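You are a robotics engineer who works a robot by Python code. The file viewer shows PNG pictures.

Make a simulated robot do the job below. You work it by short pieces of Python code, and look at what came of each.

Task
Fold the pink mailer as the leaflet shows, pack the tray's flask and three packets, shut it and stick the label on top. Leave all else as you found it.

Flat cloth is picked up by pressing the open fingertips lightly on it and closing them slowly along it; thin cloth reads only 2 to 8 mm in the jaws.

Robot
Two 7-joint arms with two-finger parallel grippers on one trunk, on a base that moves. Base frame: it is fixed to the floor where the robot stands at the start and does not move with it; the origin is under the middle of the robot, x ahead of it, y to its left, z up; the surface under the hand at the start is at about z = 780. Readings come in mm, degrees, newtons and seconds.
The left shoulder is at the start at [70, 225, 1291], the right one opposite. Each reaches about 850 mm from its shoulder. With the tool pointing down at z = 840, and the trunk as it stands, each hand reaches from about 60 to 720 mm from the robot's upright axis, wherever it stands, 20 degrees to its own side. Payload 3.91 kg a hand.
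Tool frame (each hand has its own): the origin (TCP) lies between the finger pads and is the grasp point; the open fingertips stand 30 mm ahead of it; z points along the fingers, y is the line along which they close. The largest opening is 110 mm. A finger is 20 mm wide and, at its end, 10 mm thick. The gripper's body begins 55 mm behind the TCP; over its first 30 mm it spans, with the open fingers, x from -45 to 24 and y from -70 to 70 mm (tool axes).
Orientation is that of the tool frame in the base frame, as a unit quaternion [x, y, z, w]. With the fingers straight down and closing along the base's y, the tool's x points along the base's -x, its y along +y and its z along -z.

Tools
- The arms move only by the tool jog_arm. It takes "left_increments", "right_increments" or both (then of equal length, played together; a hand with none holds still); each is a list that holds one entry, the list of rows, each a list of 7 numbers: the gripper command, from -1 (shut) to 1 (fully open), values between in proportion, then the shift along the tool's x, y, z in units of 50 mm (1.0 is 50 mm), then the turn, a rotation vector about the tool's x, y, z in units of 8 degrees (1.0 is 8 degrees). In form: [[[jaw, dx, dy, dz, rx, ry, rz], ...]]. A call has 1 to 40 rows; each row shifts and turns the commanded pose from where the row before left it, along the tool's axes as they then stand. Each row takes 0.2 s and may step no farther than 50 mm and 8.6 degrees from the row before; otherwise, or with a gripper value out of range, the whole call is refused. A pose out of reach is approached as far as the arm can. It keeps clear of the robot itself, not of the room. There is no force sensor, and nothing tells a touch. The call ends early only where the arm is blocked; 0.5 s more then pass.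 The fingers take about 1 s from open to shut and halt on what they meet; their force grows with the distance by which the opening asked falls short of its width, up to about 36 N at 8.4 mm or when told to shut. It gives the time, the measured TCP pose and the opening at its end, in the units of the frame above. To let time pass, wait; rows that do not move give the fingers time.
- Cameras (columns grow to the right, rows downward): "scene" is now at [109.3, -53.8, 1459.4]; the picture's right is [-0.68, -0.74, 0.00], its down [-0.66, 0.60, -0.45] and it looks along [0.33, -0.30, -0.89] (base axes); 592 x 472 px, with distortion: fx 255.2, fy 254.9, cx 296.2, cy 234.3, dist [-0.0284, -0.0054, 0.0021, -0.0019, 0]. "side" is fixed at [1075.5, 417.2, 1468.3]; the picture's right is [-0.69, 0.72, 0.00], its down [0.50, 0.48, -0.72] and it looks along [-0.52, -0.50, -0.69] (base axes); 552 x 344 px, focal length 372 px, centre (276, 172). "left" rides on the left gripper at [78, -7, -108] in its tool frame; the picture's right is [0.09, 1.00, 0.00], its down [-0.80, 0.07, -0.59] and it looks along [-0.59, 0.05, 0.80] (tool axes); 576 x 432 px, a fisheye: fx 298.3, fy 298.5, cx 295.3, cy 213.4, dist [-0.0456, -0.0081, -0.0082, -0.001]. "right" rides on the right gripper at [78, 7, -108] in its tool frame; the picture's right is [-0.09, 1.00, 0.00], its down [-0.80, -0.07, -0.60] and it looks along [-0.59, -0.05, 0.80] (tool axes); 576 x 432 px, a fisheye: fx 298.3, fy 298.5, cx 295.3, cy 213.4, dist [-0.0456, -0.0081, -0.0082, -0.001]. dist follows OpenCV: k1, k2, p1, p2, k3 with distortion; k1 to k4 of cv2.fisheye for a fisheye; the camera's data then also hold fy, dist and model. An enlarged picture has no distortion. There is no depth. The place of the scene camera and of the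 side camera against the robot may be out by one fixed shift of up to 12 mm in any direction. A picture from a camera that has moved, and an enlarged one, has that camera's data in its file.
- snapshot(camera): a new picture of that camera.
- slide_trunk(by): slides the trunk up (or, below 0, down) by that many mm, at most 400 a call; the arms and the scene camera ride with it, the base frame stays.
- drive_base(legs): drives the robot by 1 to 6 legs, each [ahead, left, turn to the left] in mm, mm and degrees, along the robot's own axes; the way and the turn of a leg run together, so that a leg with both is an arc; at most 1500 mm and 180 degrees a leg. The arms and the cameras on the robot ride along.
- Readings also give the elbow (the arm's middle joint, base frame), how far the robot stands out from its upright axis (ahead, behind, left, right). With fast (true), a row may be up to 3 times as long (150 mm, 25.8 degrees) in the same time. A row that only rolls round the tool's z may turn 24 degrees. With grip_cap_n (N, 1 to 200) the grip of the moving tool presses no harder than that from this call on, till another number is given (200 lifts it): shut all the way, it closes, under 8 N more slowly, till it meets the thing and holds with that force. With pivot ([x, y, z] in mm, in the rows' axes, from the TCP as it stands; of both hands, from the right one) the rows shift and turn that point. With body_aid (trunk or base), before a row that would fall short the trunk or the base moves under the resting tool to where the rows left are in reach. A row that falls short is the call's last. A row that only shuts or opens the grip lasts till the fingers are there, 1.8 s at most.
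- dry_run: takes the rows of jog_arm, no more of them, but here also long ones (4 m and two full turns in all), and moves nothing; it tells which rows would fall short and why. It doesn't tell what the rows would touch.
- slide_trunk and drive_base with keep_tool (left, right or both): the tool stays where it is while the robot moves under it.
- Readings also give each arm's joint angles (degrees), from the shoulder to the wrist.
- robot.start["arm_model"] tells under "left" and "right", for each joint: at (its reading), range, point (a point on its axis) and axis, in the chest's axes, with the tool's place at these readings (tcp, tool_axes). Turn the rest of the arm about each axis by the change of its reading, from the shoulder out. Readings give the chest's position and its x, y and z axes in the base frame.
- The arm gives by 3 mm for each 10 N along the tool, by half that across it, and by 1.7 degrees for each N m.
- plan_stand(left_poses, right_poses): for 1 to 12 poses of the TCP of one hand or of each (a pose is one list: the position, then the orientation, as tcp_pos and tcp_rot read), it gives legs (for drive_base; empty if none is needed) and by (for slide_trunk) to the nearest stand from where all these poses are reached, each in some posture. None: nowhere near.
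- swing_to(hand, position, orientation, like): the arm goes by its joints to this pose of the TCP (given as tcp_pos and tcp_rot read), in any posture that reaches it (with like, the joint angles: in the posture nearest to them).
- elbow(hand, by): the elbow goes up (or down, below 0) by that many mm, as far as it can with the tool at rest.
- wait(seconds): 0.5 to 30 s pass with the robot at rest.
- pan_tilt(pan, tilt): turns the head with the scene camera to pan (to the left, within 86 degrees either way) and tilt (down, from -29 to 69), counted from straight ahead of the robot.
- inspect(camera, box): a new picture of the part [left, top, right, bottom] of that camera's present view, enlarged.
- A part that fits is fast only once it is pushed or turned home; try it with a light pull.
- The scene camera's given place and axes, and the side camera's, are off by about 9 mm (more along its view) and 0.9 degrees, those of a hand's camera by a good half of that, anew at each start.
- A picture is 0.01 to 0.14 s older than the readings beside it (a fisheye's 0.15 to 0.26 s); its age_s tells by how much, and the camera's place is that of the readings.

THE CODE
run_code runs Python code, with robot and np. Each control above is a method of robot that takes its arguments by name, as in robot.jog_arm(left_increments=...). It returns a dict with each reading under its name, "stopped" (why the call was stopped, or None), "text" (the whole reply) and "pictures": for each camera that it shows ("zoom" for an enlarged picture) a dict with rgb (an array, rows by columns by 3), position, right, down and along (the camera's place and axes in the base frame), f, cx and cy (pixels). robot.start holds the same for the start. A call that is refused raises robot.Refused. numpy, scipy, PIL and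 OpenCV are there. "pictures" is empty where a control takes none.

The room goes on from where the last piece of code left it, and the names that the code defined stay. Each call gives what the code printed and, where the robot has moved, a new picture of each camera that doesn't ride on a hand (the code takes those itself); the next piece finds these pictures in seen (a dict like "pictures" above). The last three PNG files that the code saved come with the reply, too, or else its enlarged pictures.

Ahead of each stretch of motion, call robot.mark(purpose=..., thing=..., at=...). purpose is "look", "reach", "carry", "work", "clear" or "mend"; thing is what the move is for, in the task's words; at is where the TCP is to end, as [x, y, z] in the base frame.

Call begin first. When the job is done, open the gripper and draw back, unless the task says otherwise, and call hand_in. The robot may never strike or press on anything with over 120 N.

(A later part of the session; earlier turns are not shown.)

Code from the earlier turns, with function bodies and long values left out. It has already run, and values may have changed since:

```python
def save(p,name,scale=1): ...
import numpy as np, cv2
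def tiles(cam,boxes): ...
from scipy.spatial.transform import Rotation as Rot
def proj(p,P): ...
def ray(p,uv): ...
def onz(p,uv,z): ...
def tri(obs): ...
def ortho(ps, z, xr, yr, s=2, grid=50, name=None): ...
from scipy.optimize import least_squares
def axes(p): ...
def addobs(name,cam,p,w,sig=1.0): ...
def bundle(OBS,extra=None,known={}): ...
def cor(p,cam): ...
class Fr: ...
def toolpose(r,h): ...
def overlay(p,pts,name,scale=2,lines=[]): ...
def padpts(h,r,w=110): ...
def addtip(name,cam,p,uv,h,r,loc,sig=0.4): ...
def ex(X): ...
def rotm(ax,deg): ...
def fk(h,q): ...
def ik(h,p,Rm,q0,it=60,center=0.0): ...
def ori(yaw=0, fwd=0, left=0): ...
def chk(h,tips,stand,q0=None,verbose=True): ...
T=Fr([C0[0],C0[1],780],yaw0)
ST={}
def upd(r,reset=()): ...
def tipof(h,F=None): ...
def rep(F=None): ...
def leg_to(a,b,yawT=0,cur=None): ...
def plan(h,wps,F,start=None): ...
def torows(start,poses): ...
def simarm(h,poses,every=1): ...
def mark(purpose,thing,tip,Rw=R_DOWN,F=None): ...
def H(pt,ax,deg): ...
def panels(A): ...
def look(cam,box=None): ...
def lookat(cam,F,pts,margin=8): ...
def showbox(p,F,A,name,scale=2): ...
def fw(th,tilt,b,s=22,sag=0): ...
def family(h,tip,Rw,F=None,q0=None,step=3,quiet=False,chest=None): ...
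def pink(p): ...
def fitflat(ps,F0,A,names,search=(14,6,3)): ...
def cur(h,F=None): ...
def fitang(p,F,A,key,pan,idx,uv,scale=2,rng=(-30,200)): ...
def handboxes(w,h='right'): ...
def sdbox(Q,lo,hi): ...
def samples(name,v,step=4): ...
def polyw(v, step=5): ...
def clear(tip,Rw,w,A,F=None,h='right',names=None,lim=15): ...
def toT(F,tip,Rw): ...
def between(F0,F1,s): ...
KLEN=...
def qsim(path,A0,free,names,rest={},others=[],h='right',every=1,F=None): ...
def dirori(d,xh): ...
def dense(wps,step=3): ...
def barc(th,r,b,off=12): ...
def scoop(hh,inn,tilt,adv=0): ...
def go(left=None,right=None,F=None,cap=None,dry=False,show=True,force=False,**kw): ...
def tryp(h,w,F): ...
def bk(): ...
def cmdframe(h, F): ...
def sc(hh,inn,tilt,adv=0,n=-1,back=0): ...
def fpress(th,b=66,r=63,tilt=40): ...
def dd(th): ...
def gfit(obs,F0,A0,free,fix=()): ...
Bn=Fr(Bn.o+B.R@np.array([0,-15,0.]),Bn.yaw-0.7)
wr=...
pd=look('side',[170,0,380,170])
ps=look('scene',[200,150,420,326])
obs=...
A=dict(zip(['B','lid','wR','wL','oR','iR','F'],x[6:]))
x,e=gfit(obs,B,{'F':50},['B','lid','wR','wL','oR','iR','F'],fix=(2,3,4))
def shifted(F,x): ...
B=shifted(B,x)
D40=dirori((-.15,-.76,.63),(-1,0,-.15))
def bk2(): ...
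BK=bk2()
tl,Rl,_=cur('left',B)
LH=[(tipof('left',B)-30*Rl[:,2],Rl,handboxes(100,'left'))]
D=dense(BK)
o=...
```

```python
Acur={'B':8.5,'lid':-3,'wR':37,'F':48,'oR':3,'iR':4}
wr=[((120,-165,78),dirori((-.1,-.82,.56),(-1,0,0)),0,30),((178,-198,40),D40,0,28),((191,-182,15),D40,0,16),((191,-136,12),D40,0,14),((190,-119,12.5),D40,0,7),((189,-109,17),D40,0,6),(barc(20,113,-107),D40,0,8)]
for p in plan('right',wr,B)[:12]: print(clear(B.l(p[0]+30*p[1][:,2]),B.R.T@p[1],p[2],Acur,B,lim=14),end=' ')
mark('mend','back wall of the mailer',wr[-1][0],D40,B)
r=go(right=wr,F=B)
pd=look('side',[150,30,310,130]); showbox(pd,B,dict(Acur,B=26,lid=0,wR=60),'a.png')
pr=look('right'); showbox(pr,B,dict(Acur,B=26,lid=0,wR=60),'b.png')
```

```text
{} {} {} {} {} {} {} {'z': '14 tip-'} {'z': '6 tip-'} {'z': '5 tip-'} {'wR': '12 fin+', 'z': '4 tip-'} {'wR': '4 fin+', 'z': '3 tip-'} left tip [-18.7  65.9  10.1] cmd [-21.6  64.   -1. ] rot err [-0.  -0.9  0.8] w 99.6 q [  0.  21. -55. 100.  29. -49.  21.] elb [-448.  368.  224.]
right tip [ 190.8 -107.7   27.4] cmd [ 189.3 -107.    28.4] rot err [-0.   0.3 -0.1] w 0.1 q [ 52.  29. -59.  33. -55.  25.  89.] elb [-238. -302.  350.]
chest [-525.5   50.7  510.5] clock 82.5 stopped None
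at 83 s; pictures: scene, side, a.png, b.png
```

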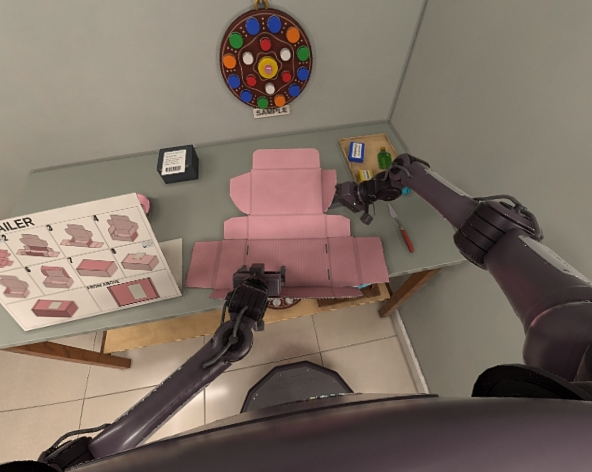

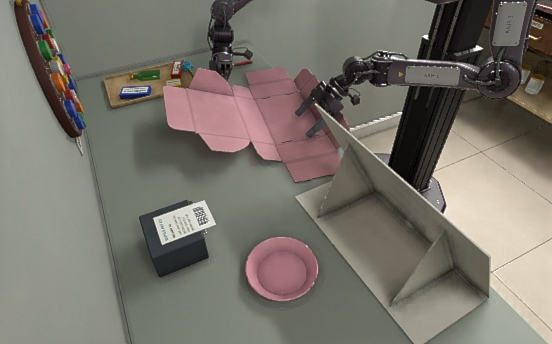

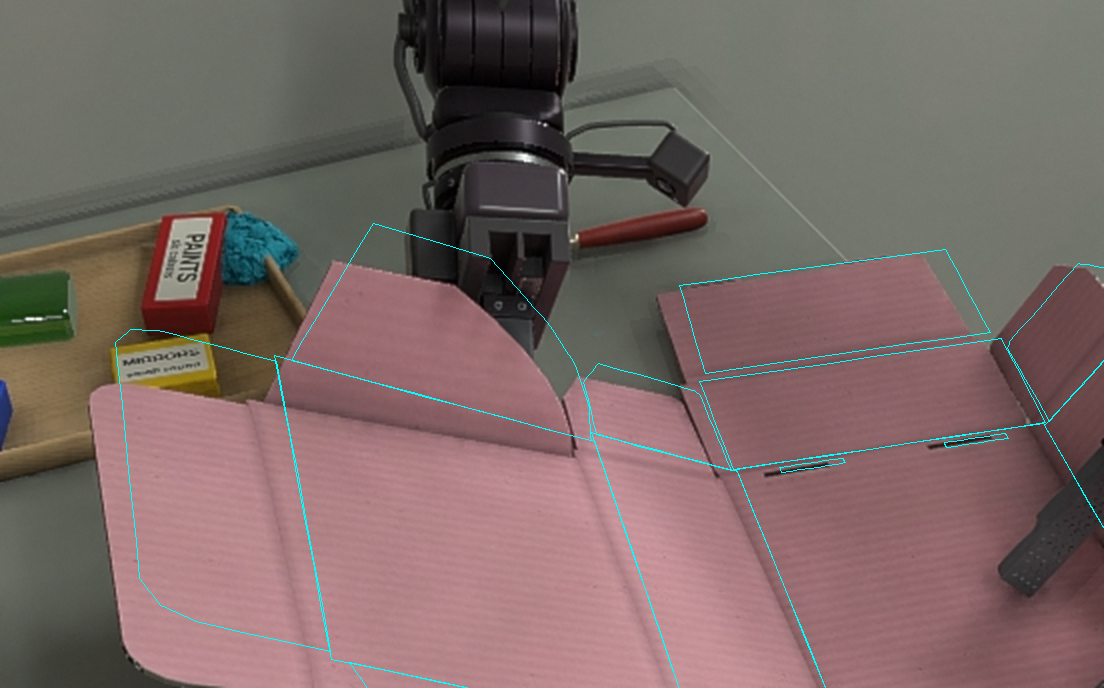

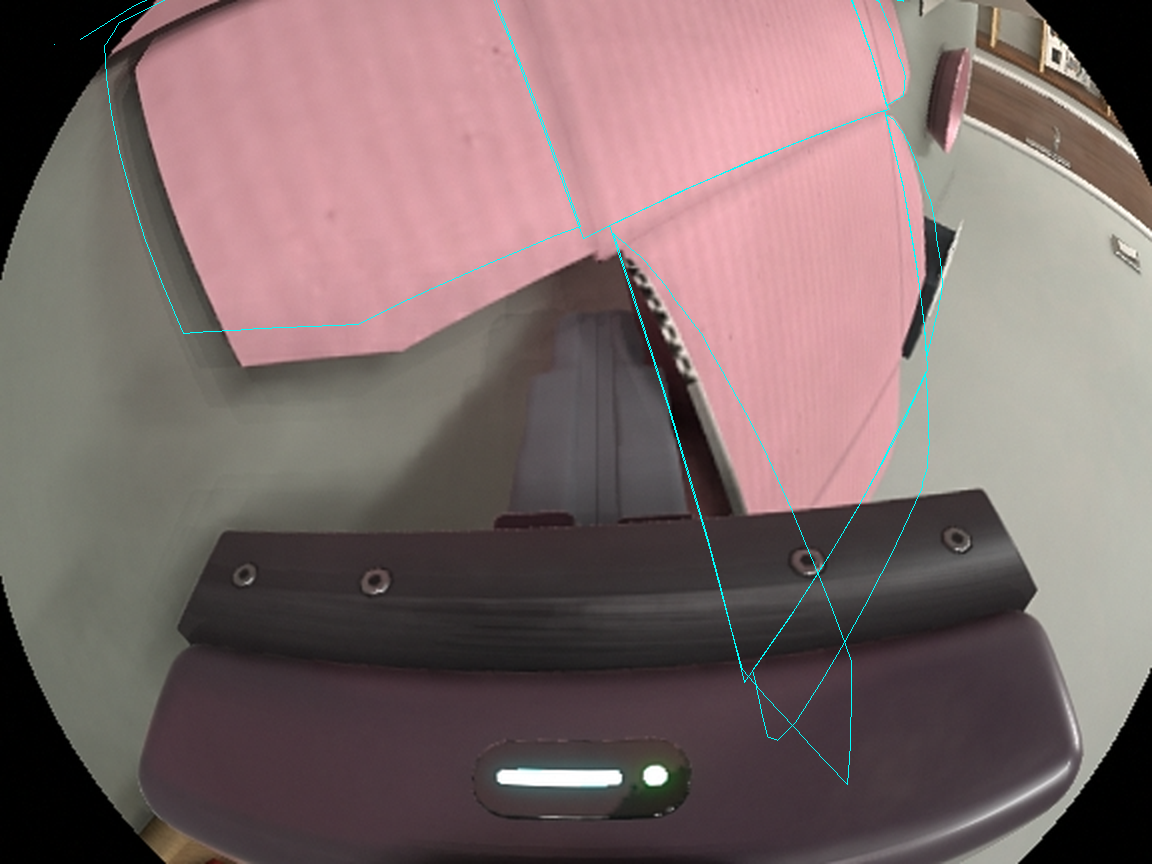

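```python
def gfit(obs,F0,A0,free,fix=()):
    def f(x):
        A=dict(A0); A.update(zip(free,x[6:])); P=panels(A); Rm=Rot.from_rotvec(np.radians(x[3:6])).as_matrix(); r=[]
        for p,n,i,uv in obs:
            q=P[n].mean(0) if i is None else P[n][i]
            Q=F0.w(Rm@q+x[:3]); w=ray(p,uv); d=Q-p['position']; r.extend(d-w*(d@w))
        return np.r_[r,[30*x[k] for k in fix]]
    s=least_squares(f,np.r_[np.zeros(6),[A0.get(k,0) for k in free]],loss='soft_l1'); return s.x,np.linalg.norm(s.fun[:3*len(obs)].reshape(-1,3),axis=1)
def slotfit(ps,F0,rng=9):
    """refine the base's place from the dark slots"""
    src=[];dst=[]
    for p in ps:
        for a in(-42,42):
            for b in(-119.6,119.6):
                g=np.stack(np.meshgrid(np.arange(a-16-rng-4,a+16+rng+4,0.5),np.arange(b-rng-7,b+rng+7,0.5),indexing='ij'),-1); P=np.concatenate([g,np.full(g.shape[:2]+(1,),1.8)],-1)
                uv=proj(F0.cam(p),P).astype(np.float32); h,w=p['rgb'].shape[:2]
                if (uv<1).any() or (uv[...,0]>w-1).any() or (uv[...,1]>h-1).any(): continue
                im=cv2.remap(p['rgb'],uv[...,0]-.5,uv[...,1]-.5,cv2.INTER_LINEAR)[...,0].astype(np.float32)
                t=np.ones((80,25),np.float32); t[8:72,8:17]=0
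                m=cv2.matchTemplate(im,t,cv2.TM_CCOEFF_NORMED); i,j=np.unravel_index(m.argmax(),m.shape)
                if m.max()>0.75: src.append((a,b)); dst.append(g[i+40,j+12]-[0.25,0])
    src=np.array(src);dst=np.array(dst)
    def f(x): return np.r_[(src@rotm([0,0,1],x[2])[:2,:2].T+x[:2]-dst).ravel(),x[2]*0.05]
    s=least_squares(f,np.zeros(3),loss='soft_l1'); F=Fr(F0.w([s.x[0],s.x[1],0]),F0.yaw+s.x[2])
    print('slots',len(src),'shift',s.x.round(2).tolist(),'res %.1f'%np.abs(s.fun).max(),'T',T.l(F.o)[:2],round(F.yaw-T.yaw,2)); return F
def basepics(F): return [lookat(c,F,[(-75,-145,0),(75,-145,0),(75,145,0),(-75,145,0)],3) for c in('side','scene')]
bp=basepics(B); B=slotfit(bp,B); rep(B)
obs=[(pd,'wR',4,(227.5,142.5)),(pd,'wR',5,(167,131)),(pd,'lid',1,(124,201)),(pd,'eBR',3,(297,189.5)),(pr,'eBR',3,(122,183)),(pr,'eBR',4,(202,175)),(pr,'B',1,(299,130))]
x,e=gfit(obs,B,Acur,['B','lid','wR','eBR'],fix=range(6)); print(x,e)
Acur.update(zip(['B','lid','wR','eBR'],x[6:])); showbox(pd,B,Acur,'a.png'); showbox(pr,B,Acur,'b.png')
print(clear(tipof('right',B),B.R.T@toolpose(ST,'right')[1],0,Acur,lim=20))
```

```text
slots 6 shift [5.0, 2.29, 1.68] res 1.0 T [-53.5  11.5] -9.45
left tip [-21.8  64.3  10.1] cmd [-24.7  62.5  -1. ] rot err [-0.  -0.9  0.8] w 99.6 q [  0.  21. -55. 100.  29. -49.  21.] elb [-448.  368.  224.]
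right tip [ 182.5 -115.4   27.4] cmd [ 181.  -114.6   28.4] rot err [-0.   0.3 -0.1] w 0.1 q [ 52.  29. -59.  33. -55.  25.  89.] elb [-238. -302.  350.]
chest [-525.5   50.7  510.5] clock 82.5 stopped None
[-0.   0.  -0.   0.   0.  -0.  24.1 -3.4 57.9  1.4] [0.6 0.5 0.5 8.  0.6 1.  1. ]
{'B': '19 tip+', 'lid': '-0 tip+', 'wR': '-0 tip+', 'z': '18 tip-'}
at 83 s; pictures: a.png, b.png
```

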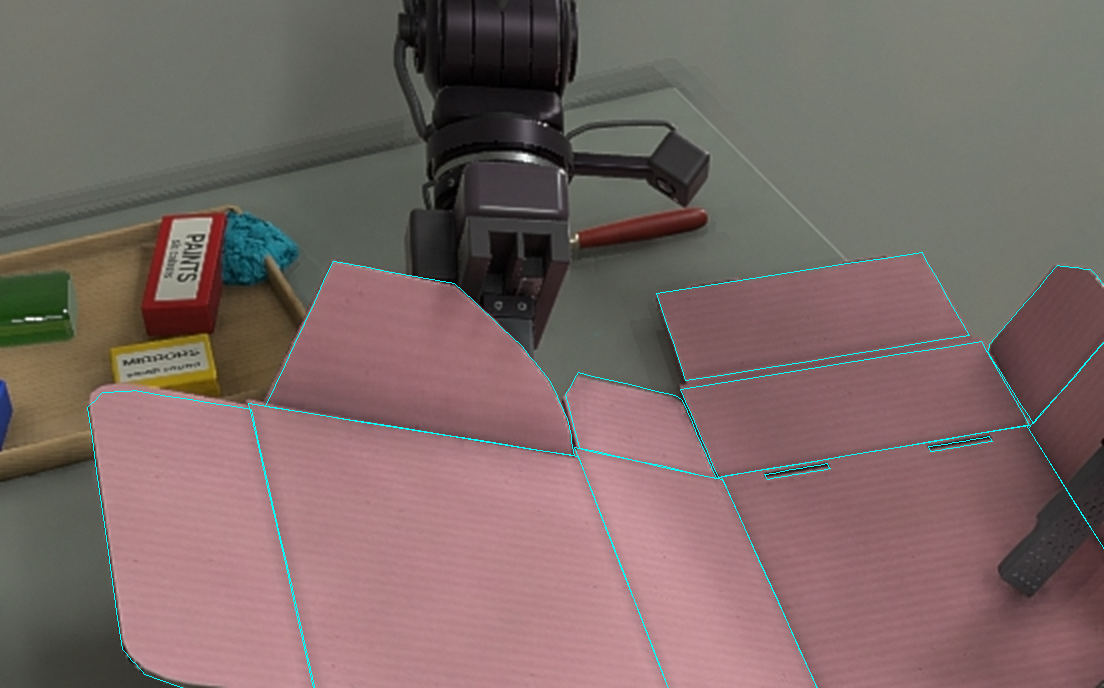

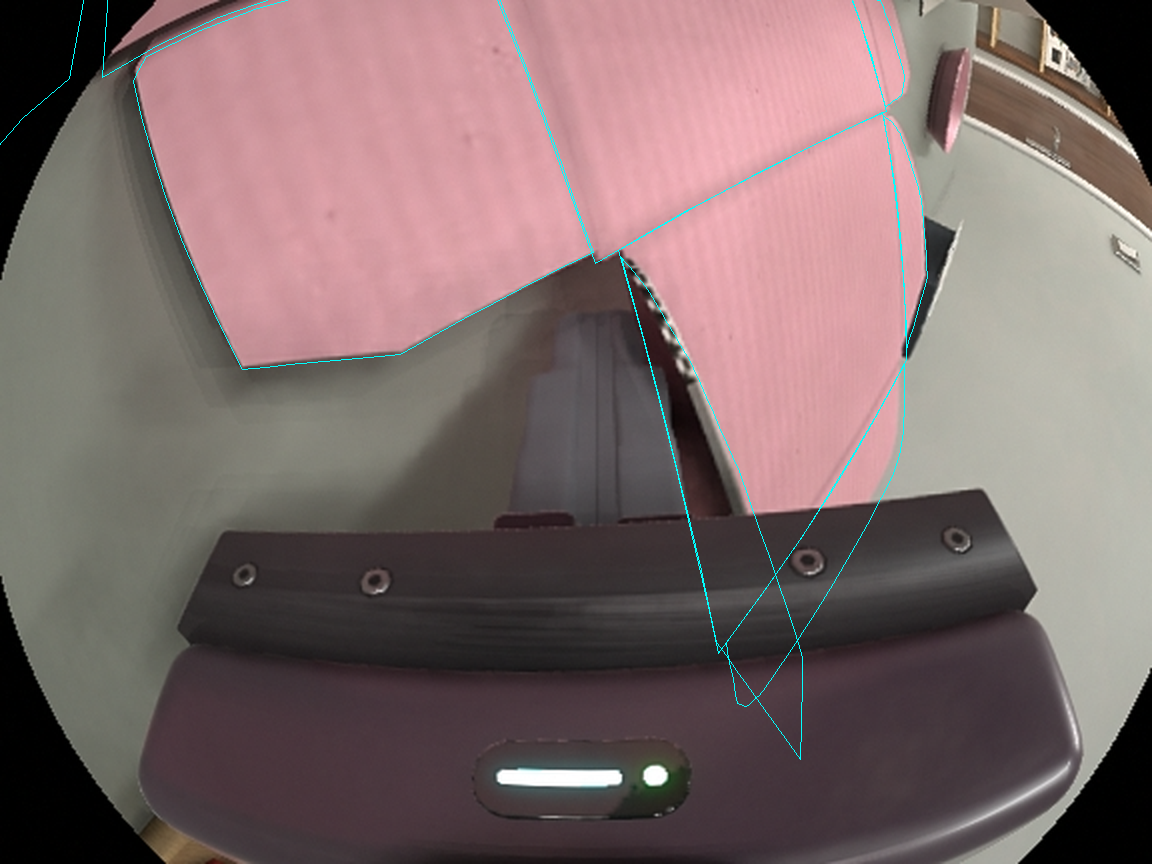

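```python
def bedge(th,r,s,d):
    Rw=dirori(d,(-1,0,-.1 if th<40 else 0)); C=barc(th,r,-115.3,1.25)
    return C-10*Rw[:,0]-10*Rw[:,1]+s*Rw[:,2],Rw,0
tr,Rr,_=cur('right',B); tm=tipof('right',B)
for s in(6,8,10): print(s,bedge(23,102,s,(-.17,-.76,.63))[0],tm)
off=tm-tr
BK=[bedge(28,102,11,(-.16,-.77,.62)),bedge(35,102,14,(-.14,-.79,.60)),bedge(43,102,16,(-.12,-.81,.57)),bedge(52,101,17,(-.1,-.83,.55)),bedge(62,99,18,(-.07,-.85,.52)),bedge(72,96,19,(-.05,-.86,.5)),bedge(82,91,19,(-.04,-.86,.5))]+bk2()[8:]
for b in BK: print(b[0])
D=dense([(tm,Rr,0)]+BK)
o=qsim(D[:75],dict(Acur),['B','lid','wR','eBR','tuck'],['B','lid','wR','eBR','tuck','wL'],rest={'B':15,'wR':40},others=LH,every=6)
```

```text
6 [ 185. -118.   30.] [ 182.5 -115.4   27.4]
8 [ 185.3 -116.5   28.8] [ 182.5 -115.4   27.4]
10 [ 185.7 -115.    27.5] [ 182.5 -115.4   27.4]
[ 182.  -113.9   34.9]
[ 175.9 -111.    43.7]
[ 166.3 -109.    53. ]
[ 153.8 -107.6   62.7]
[ 137.8 -105.8   70.3]
[ 120.8 -104.4   74. ]
[ 103.7 -104.3   73. ]
[  76.9 -101.    81.9]
[  59.  -101.    72.2]
[  43.8 -101.    61.6]
[  31.8 -101.    48.7]
[  22.  -101.    34.5]
0 [ 182. -115.   30.] {'B': 25, 'lid': 0, 'wR': 53, 'eBR': 0, 'tuck': 0} ['wR:fin+ 1.8N']
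6 [ 176. -111.   44.] {'B': 36, 'lid': -6, 'wR': 65, 'eBR': 0, 'tuck': 0} ['lid:tip+ 4.7N', 'wR:rail 2.4N', 'wR:tip+ 1.1N']
12 [ 164. -109.   55.] {'B': 43, 'lid': 5, 'wR': 68, 'eBR': 0, 'tuck': 0} ['lid:tip+ 2.0N', 'wR:rail 1.1N', 'wR:tip+ 1.4N']
18 [ 151. -107.   64.] {'B': 51, 'lid': 10, 'wR': 63, 'eBR': 0, 'tuck': 0} ['lid:tip+ 2.3N', 'wR:rail 1.4N', 'wR:tip+ 0.6N']
24 [ 135. -106.   71.] {'B': 61, 'lid': 11, 'wR': 53, 'eBR': 0, 'tuck': 0} ['lid:tip+ 2.0N', 'wR:rail 0.9N', 'wR:tip+ 2.7N']
30 [ 118. -104.   74.] {'B': 71, 'lid': 11, 'wR': 41, 'eBR': 0, 'tuck': 0} ['lid:tip+ 2.8N', 'wR:rail 0.1N', 'wR:tip+ 2.0N']
36 [ 101. -104.   74.] {'B': 83, 'lid': 7, 'wR': 40, 'eBR': 2, 'tuck': 0} ['B:tip- 0.9N', 'eBR:fin- 0.5N', 'lid:tip+ 1.8N', 'wR:tip+ 1.8N']
42 [  85. -102.   79.] {'B': 94, 'lid': 1, 'wR': 40, 'eBR': 0, 'tuck': 0} ['B:tip- 3.0N', 'lid:tip- 1.8N', 'wR:tip- 0.7N']
48 [  69. -101.   78.] {'B': 106, 'lid': 1, 'wR': 40, 'eBR': 0, 'tuck': 0} ['B:tip- 4.8N', 'lid:tip- 0.8N']
54 [  55. -101.   69.] {'B': 118, 'lid': 2, 'wR': 40, 'eBR': 0, 'tuck': 0} ['B:tip- 13.3N', 'lid:tip- 0.3N']
60 [  42. -101.   59.] {'B': 133, 'lid': 3, 'wR': 40, 'eBR': 0, 'tuck': 0} ['B:tip- 5.8N']
66 [  30. -101.   46.] {'B': 146, 'lid': -15, 'wR': 40, 'eBR': 0, 'tuck': -2} ['B:tip- 13.5N', 'tuck:wrist 0.7N']
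71 [  22. -101.   35.] {'B': 157, 'lid': -31, 'wR': 40, 'eBR': 0, 'tuck': 0} ['B:tip- 13.9N', 'lid:bump 2.9N']
at 83 s; pictures: none, as the robot has not moved
```

```python
BK=[bedge(28,102,11,(-.16,-.77,.62)),bedge(35,102,14,(-.14,-.79,.60)),bedge(43,103,16,(-.12,-.81,.57)),bedge(52,103,17,(-.1,-.83,.55)),bedge(62,104,18,(-.07,-.85,.52)),bedge(72,104,19,(-.05,-.86,.5)),bedge(82,104,20,(-.04,-.86,.5)),(barc(95,86,-101),BK[-1][1],0)]
wr=[(b[0]-off,b[1],0,7) for b in BK[:3]]
mark('work','back wall of the mailer',barc(150,66,-101),BK[-1][1],B)
r=go(right=wr,F=B)
pd=look('side',[170,0,380,170]); showbox(pd,B,dict(Acur,B=43,lid=4),'a.png')
bp=basepics(B); B2=slotfit(bp,B)
pr=look('right'); showbox(pr,B2,dict(Acur,B=43,lid=4),'b.png')
```

```text
left tip [-21.4  64.6   9.9] cmd [-24.7  62.5  -1. ] rot err [-0.3 -1.   0.8] w 99.5 q [  0.  21. -54. 100.  29. -48.  21.] elb [-447.  370.  228.]
right tip [ 169.7 -110.7   52.6] cmd [ 165.5 -108.3   54.6] rot err [ 0.1 -0.3 -0.5] w 0.1 q [ 50.  31. -55.  37. -60.  27.  93.] elb [-243. -310.  351.]
chest [-523.3   50.8  511.5] clock 84.1 stopped None
slots 6 shift [1.29, 0.18, 0.67] res 1.7 T [-52.2  11.5] -8.78
at 84 s; pictures: scene, side, a.png, b.png
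```

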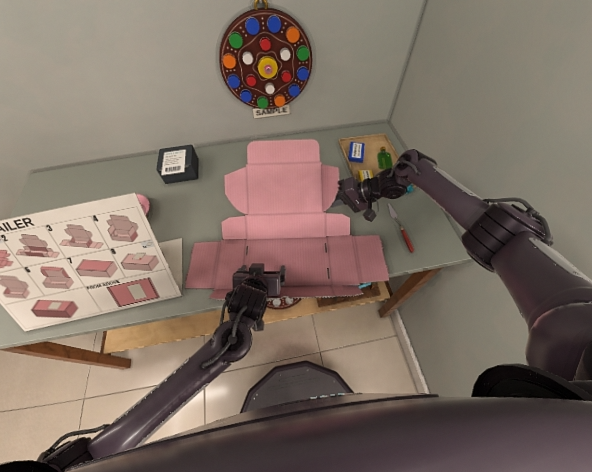

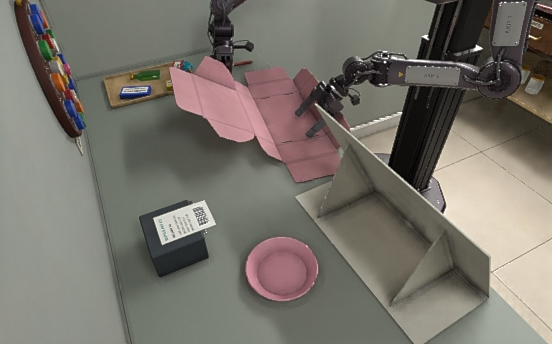

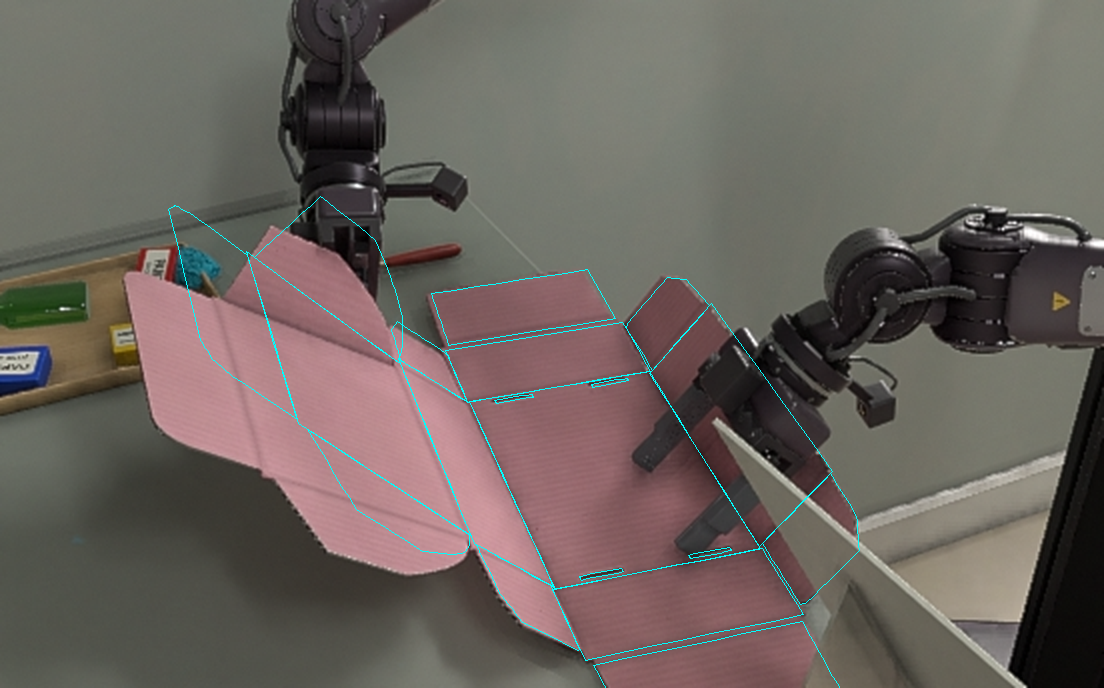

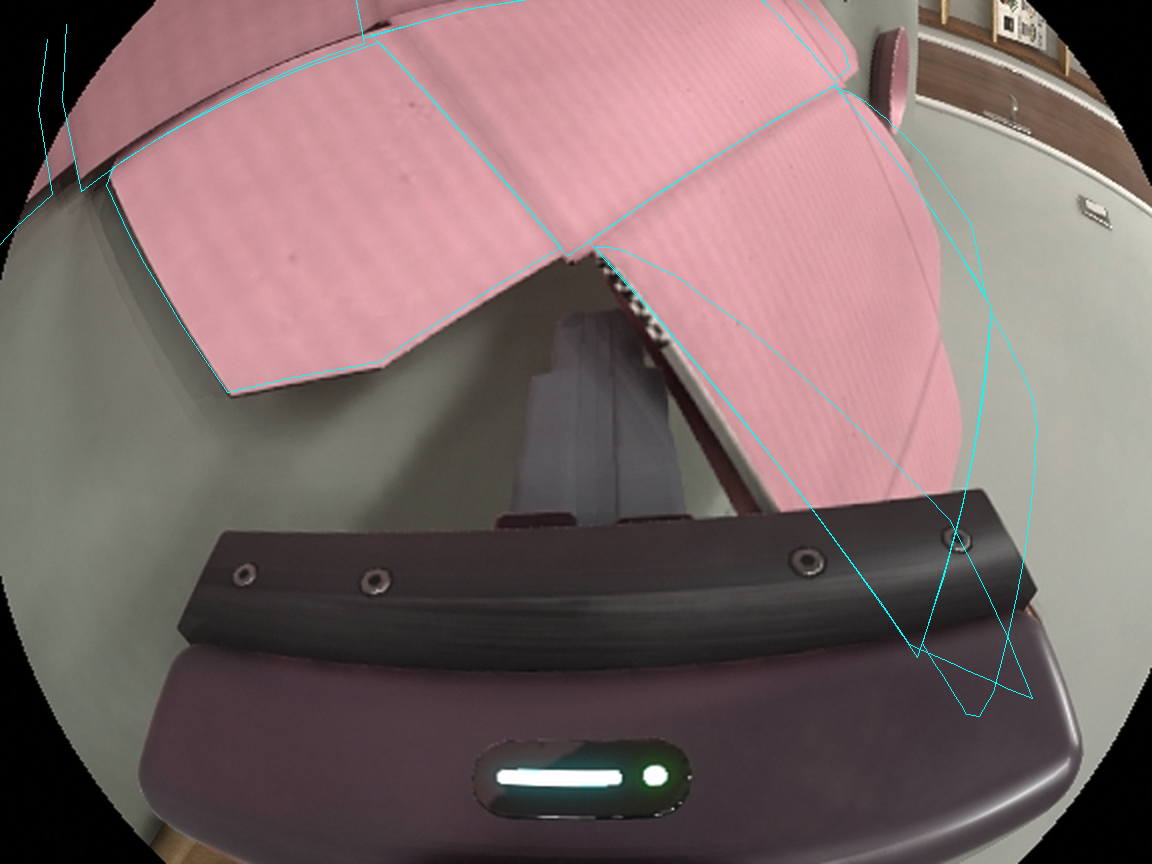

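```python
B=B2; off=np.array([1.3,0.3,-0.5])
BK=[bedge(52,104,13,(-.1,-.83,.55)),bedge(62,104,15,(-.07,-.85,.52)),bedge(72,104,18,(-.05,-.86,.5)),bedge(82,104,20,(-.04,-.86,.5)),(barc(95,87,-101),bk2()[8][1],0),(barc(106,78,-101),bk2()[8][1],0)]
print(cur('right',B)[0],BK[0][0])
r=go(right=[(b[0]-off,b[1],0,8) for b in BK],F=B)
bp=basepics(B); B2=slotfit(bp,B)
pd=look('side',[170,0,380,170]); showbox(pd,B2,dict(Acur,B=106,lid=0,wR=45),'a.png')
pr=look('right'); showbox(pr,B2,dict(Acur,B=106,lid=0,wR=45),'b.png')
```

```text
[ 163.  -110.3   54.6] [ 155.3 -110.9   67.3]
left tip [-23.2  64.6  11.5] cmd [-25.3  62.6  -1. ] rot err [-1.1 -1.1  0.4] w 98.7 q [ -1.  22. -53. 102.  26. -48.  22.] elb [-451.  375.  226.]
right tip [  76.9 -109.1   79.7] cmd [  67.7 -101.3   79.8] rot err [-0.1 -0.9 -1.4] w 0.1 q [ 31.  45. -42.  70. -58.  23. 102.] elb [-329. -375.  324.]
chest [-524.5   49.   509.6] clock 87.9 stopped None
slots 4 shift [0.42, 0.68, 0.67] res 8.2 T [-51.7  12.1] -8.11
at 88 s; pictures: scene, side, a.png, b.png
```

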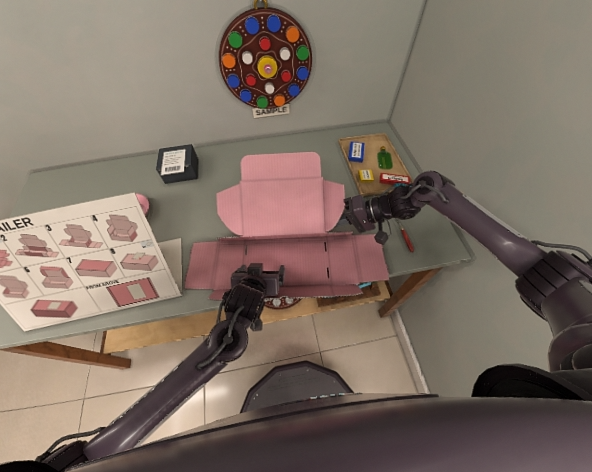

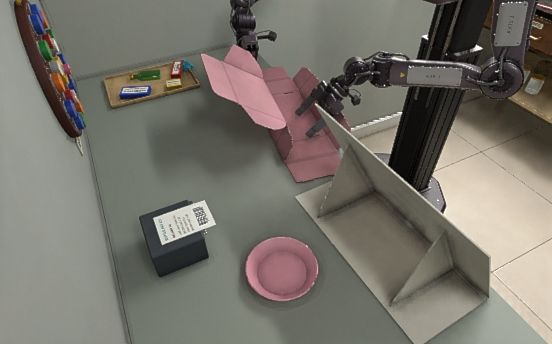

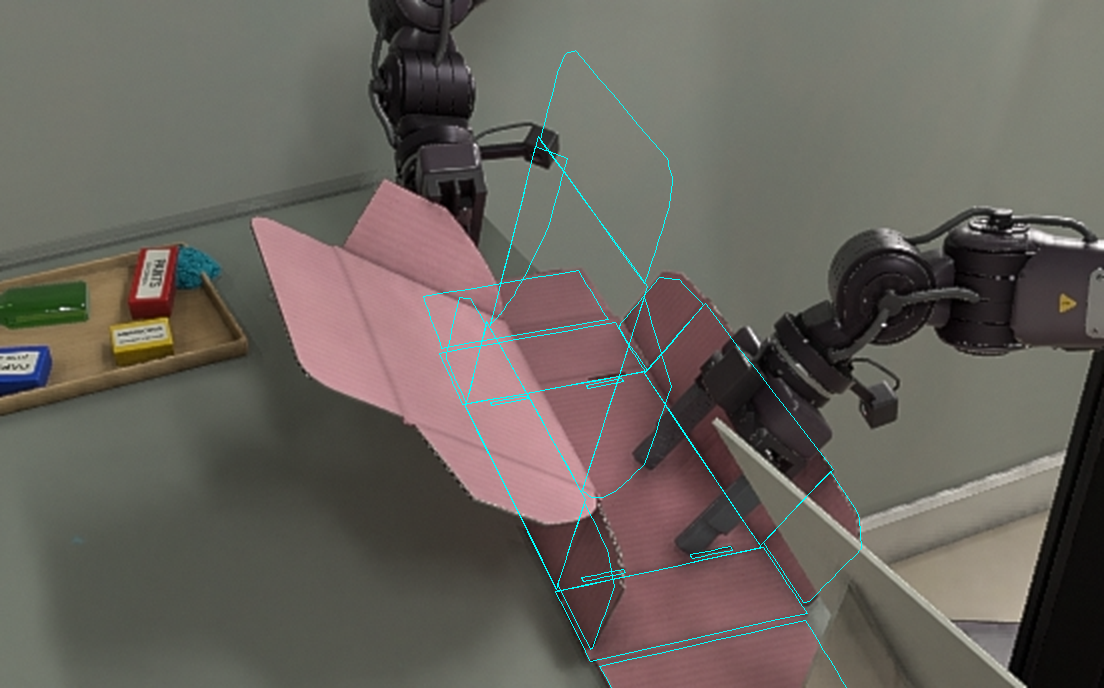

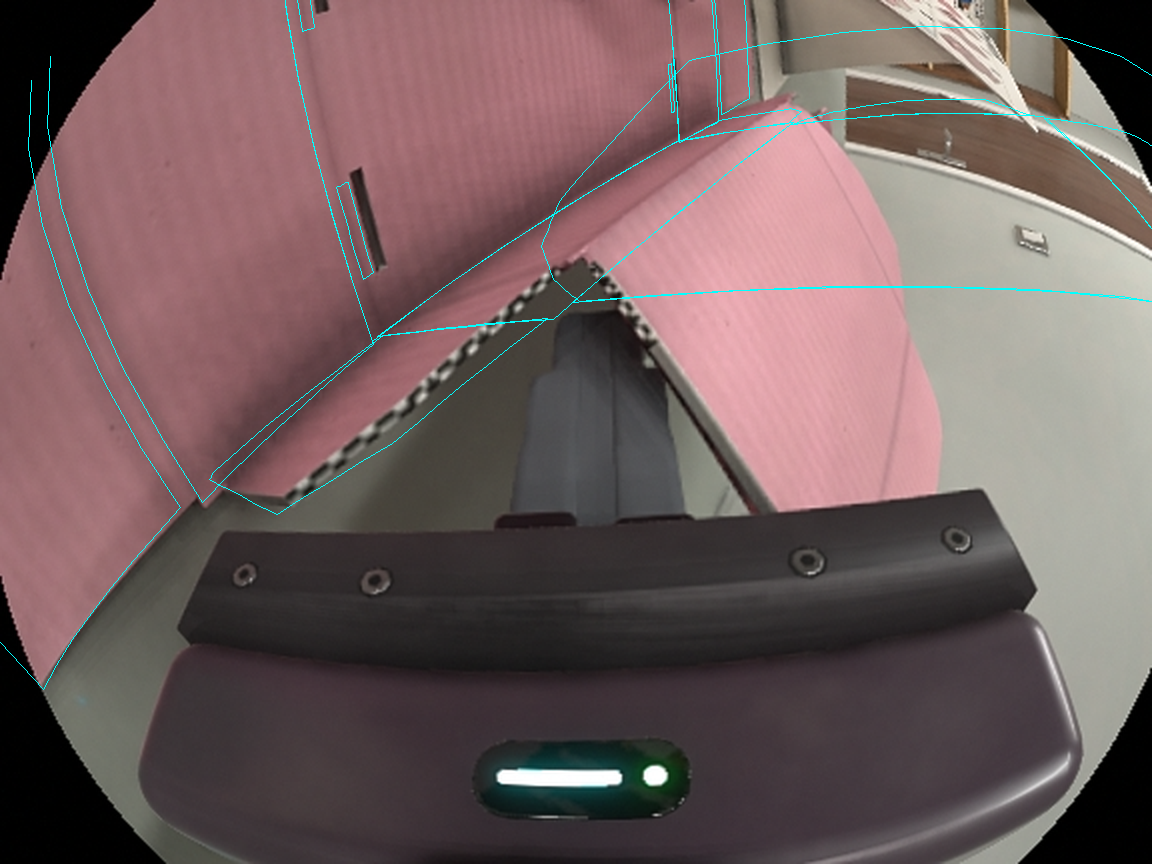

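```python
tr,Rr,_=cur('right',B); tm=tipof('right',B)
mark('mend','lid of the mailer',tm-off-5*Rr[:,2],Rr,B)
r=go(right=[(tm-off,Rr,0,-3),(tm-off-5*Rr[:,2],Rr,0,-3)],F=B)
bp=basepics(B); B2=slotfit(bp,B)
pd=look('side',[170,0,380,170]); showbox(pd,B2,dict(Acur,B=95,lid=0,wR=45),'a.png')
pr=look('right'); showbox(pr,B2,dict(Acur,B=95,lid=0,wR=45),'b.png')
```

```text
left tip [-23.7  63.6  12. ] cmd [-25.3  62.6  -1. ] rot err [-0.6 -1.  -1.2] w 98.8 q [ -1.  22. -53. 102.  26. -48.  22.] elb [-450.  377.  226.]
right tip [  80.5 -114.7   81. ] cmd [  75.4 -113.7   82.7] rot err [ 0.  -0.6 -1. ] w 0.1 q [ 33.  45. -43.  68. -60.  25. 101.] elb [-323. -373.  330.]
chest [-524.8   50.3  509.5] clock 89.4 stopped None
slots 4 shift [-3.13, -1.34, -1.47] res 5.8 T [-55.5  10.7] -10.26
at 89 s; pictures: scene, side, a.png, b.png
```

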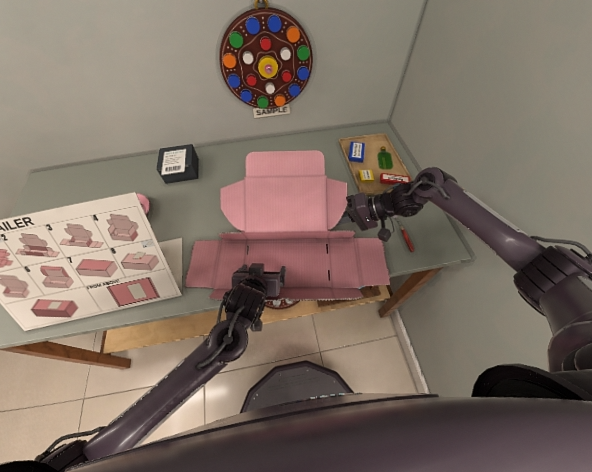

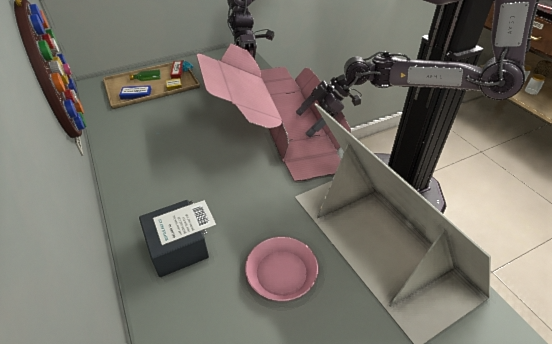

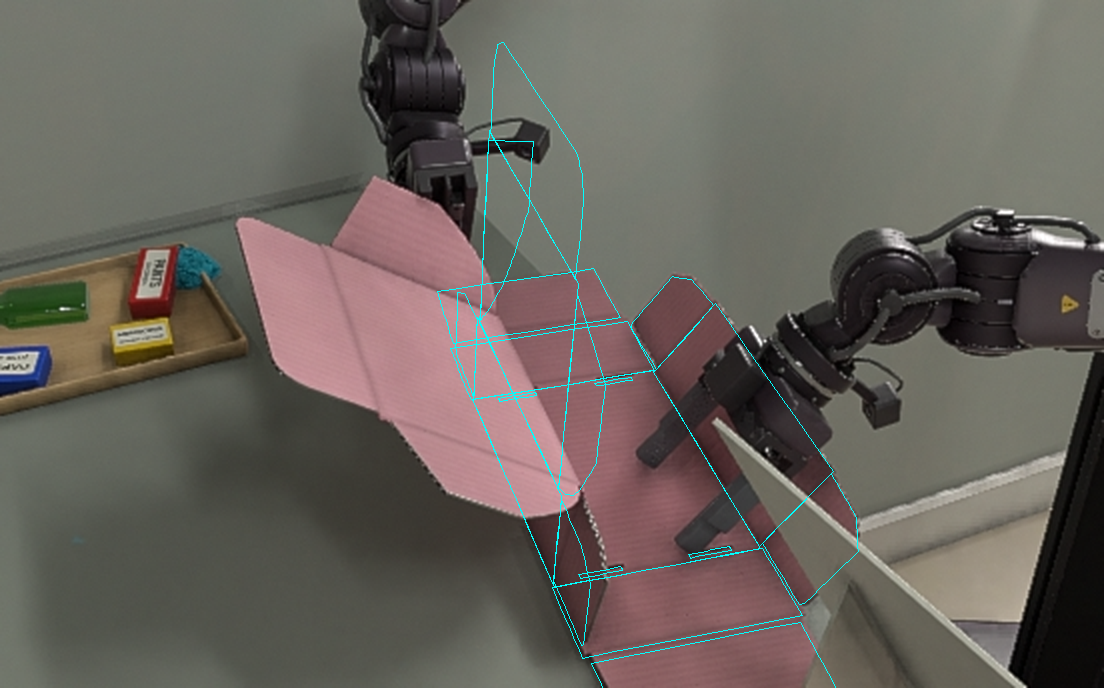

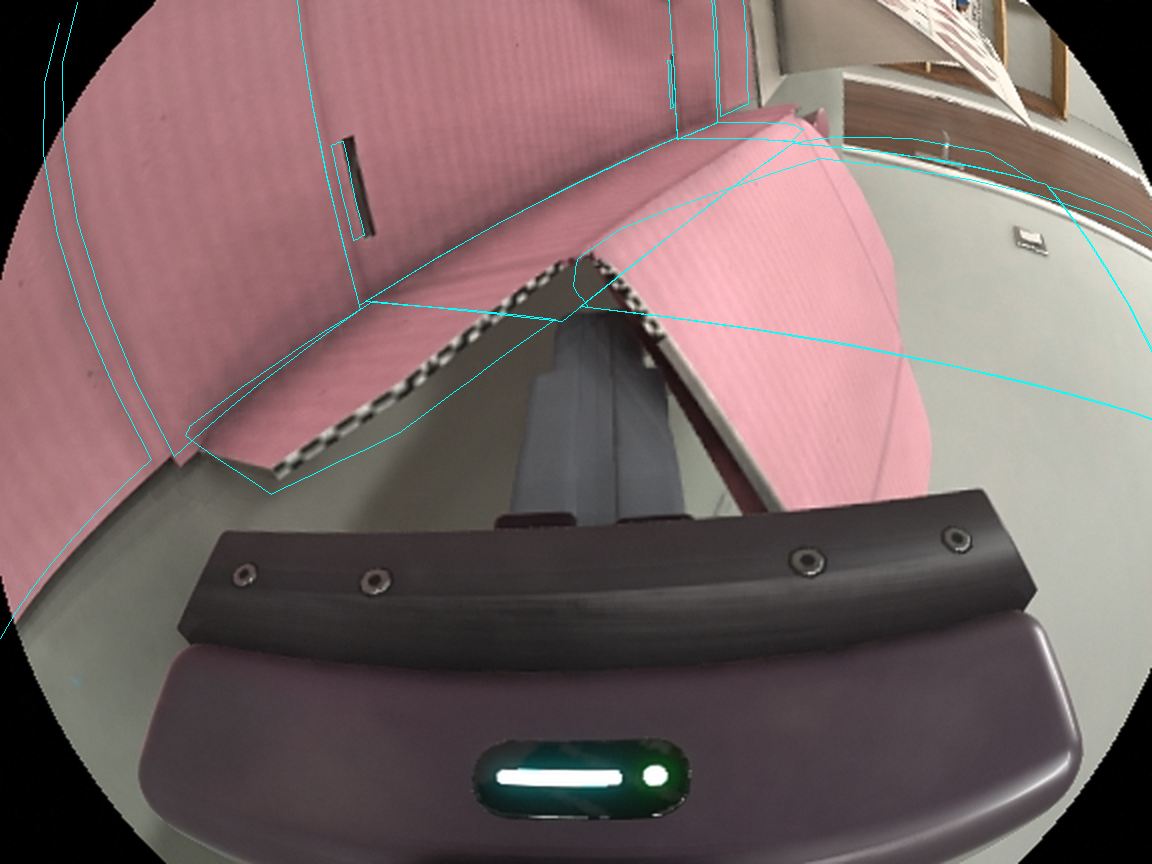

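```python
p1=look('scene',[320,180,400,244]); save(p1,'a.png',2)
p2=look('side',[215,25,290,85]); save(p2,'b.png',2)
p3=look('right',[270,115,410,265]); save(p3,'c.png',1.5)
```

```text
at 89 s; pictures: a.png, b.png, c.png
```

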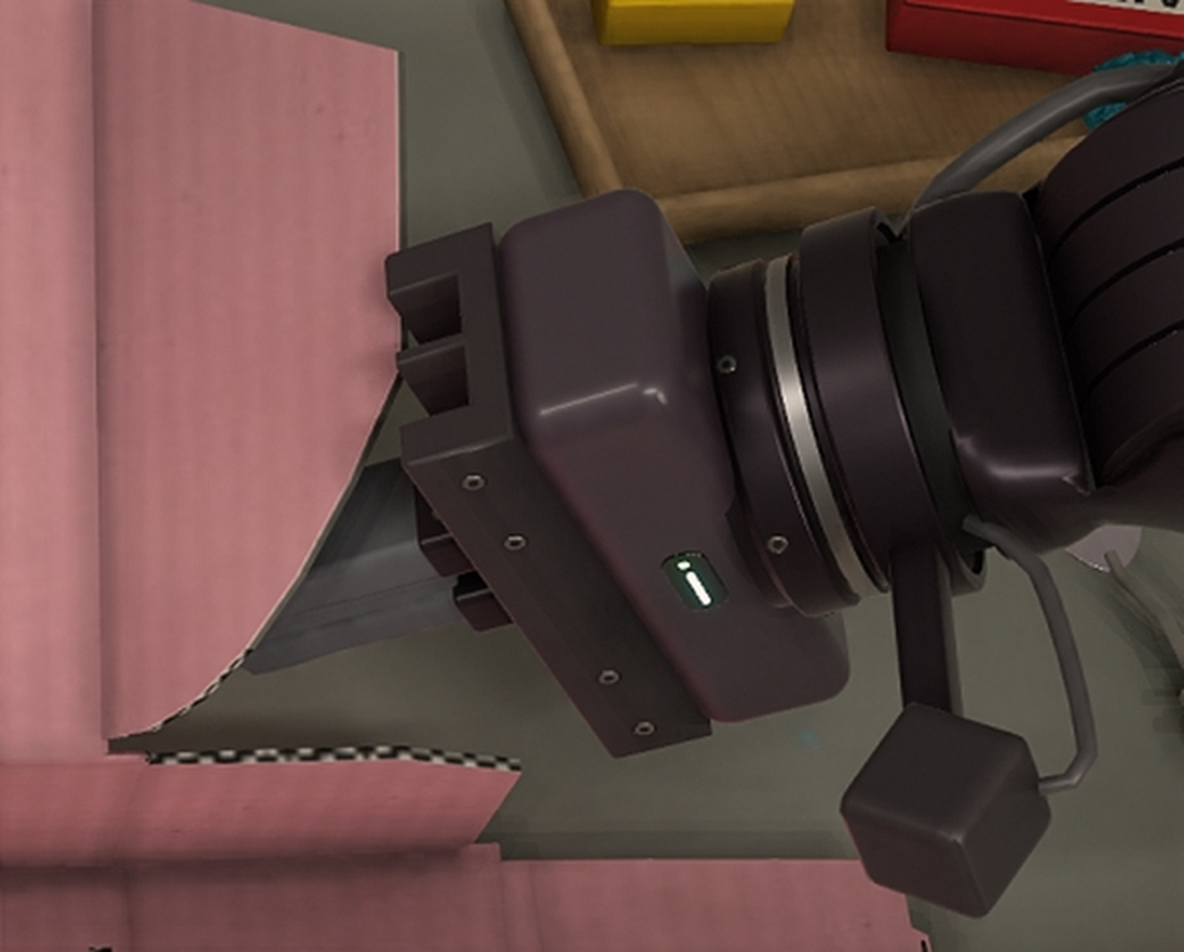

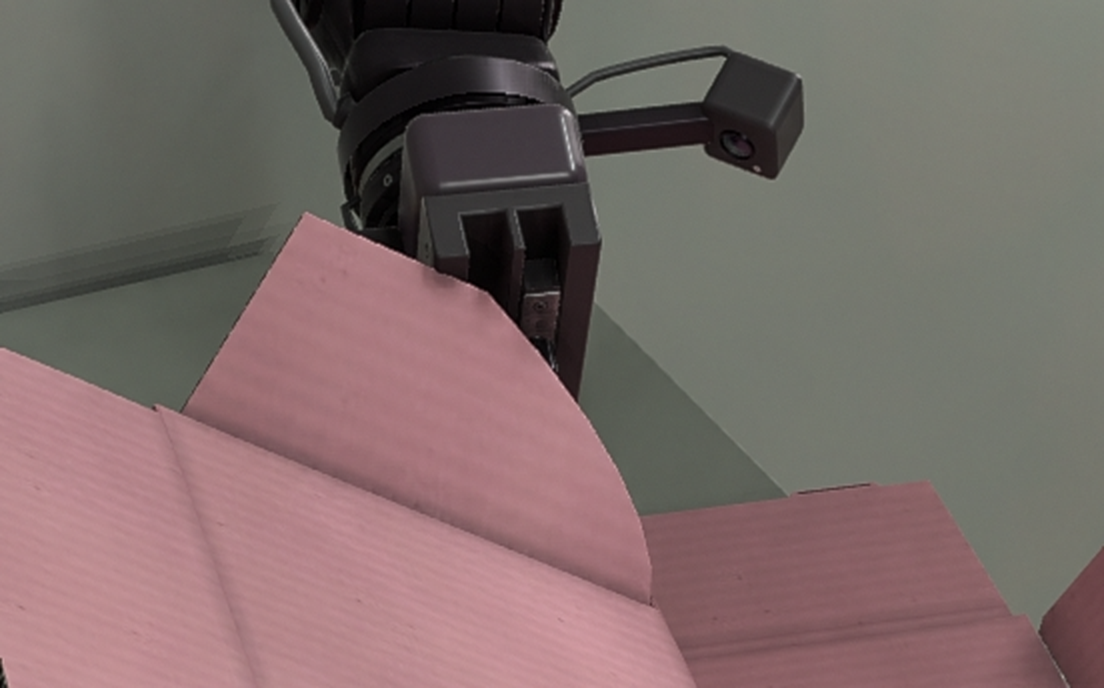

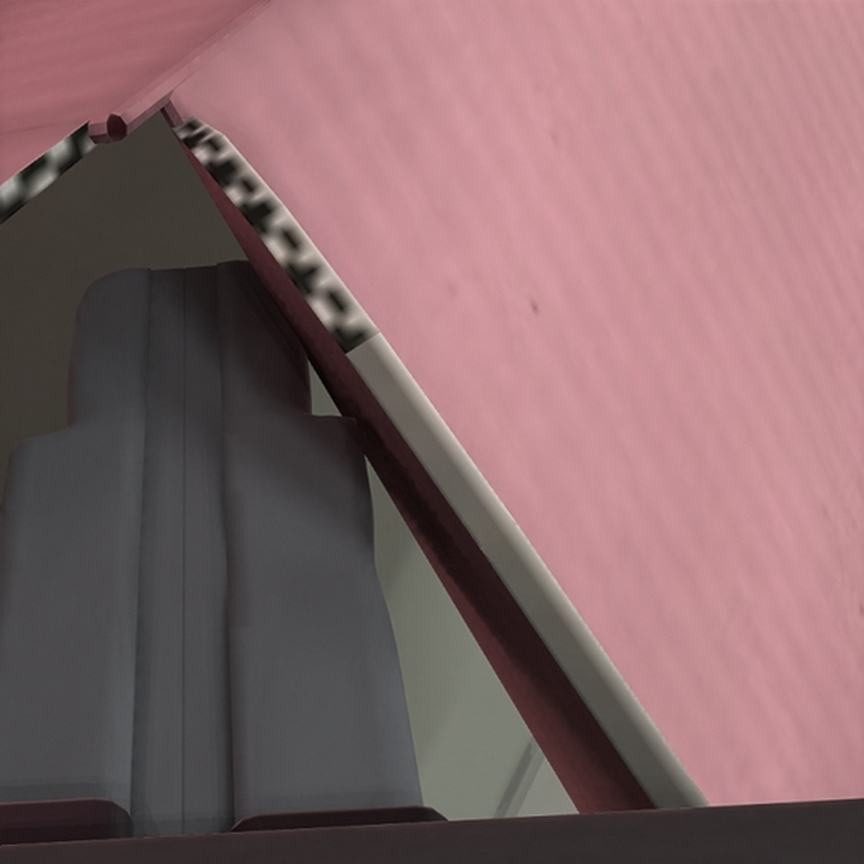

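```python
tr,Rr,_=cur('right',B); tm=tipof('right',B)-off
Cc=tm-20*Rr[:,2]+10*Rr[:,1]+10*Rr[:,0]
Rn=dirori((-.26,-.88,.38),(-1,0,-.25)); tn=Cc+20*Rn[:,2]-10*Rn[:,1]-10*Rn[:,0]+[-2,0,-5]
print(tn,clear(tn,Rn,0,dict(Acur,B=103,lid=-65,wR=65),lim=20))
r=go(right=[(tm+[-1,0,-3],Rr,0,-2),(tn,Rn,0,-5)],F=B)
bp=basepics(B); B2=slotfit(bp,B)
pd=look('side',[170,0,380,170]); showbox(pd,B2,dict(Acur,B=95,lid=0,wR=45),'a.png')
pr=look('right'); showbox(pr,B2,dict(Acur,B=95,lid=0,wR=45),'b.png')
```

```text
[  83.2 -115.    81.7] {'B': '9 tip-', 'lid': '-5 tip+', 'eBR': '7 fin-', 'wR': '-5 tip+'}
left tip [-24.1  62.4   9.6] cmd [-25.3  62.6  -1. ] rot err [-0.1 -0.8 -0.9] w 99.5 q [ -0.  22. -54. 101.  27. -48.  21.] elb [-447.  371.  225.]
right tip [  86.6 -115.5   83.4] cmd [  83.2 -115.    81.7] rot err [ 0.4  0.  -0.1] w 0.1 q [ 18.  47. -35.  76. -43.  26.  93.] elb [-374. -383.  312.]
chest [-526.5   50.   509.5] clock 91.2 stopped None
slots 4 shift [-4.55, -0.78, -1.49] res 0.9 T [-56.8  11.4] -10.28
at 91 s; pictures: scene, side, a.png, b.png
```

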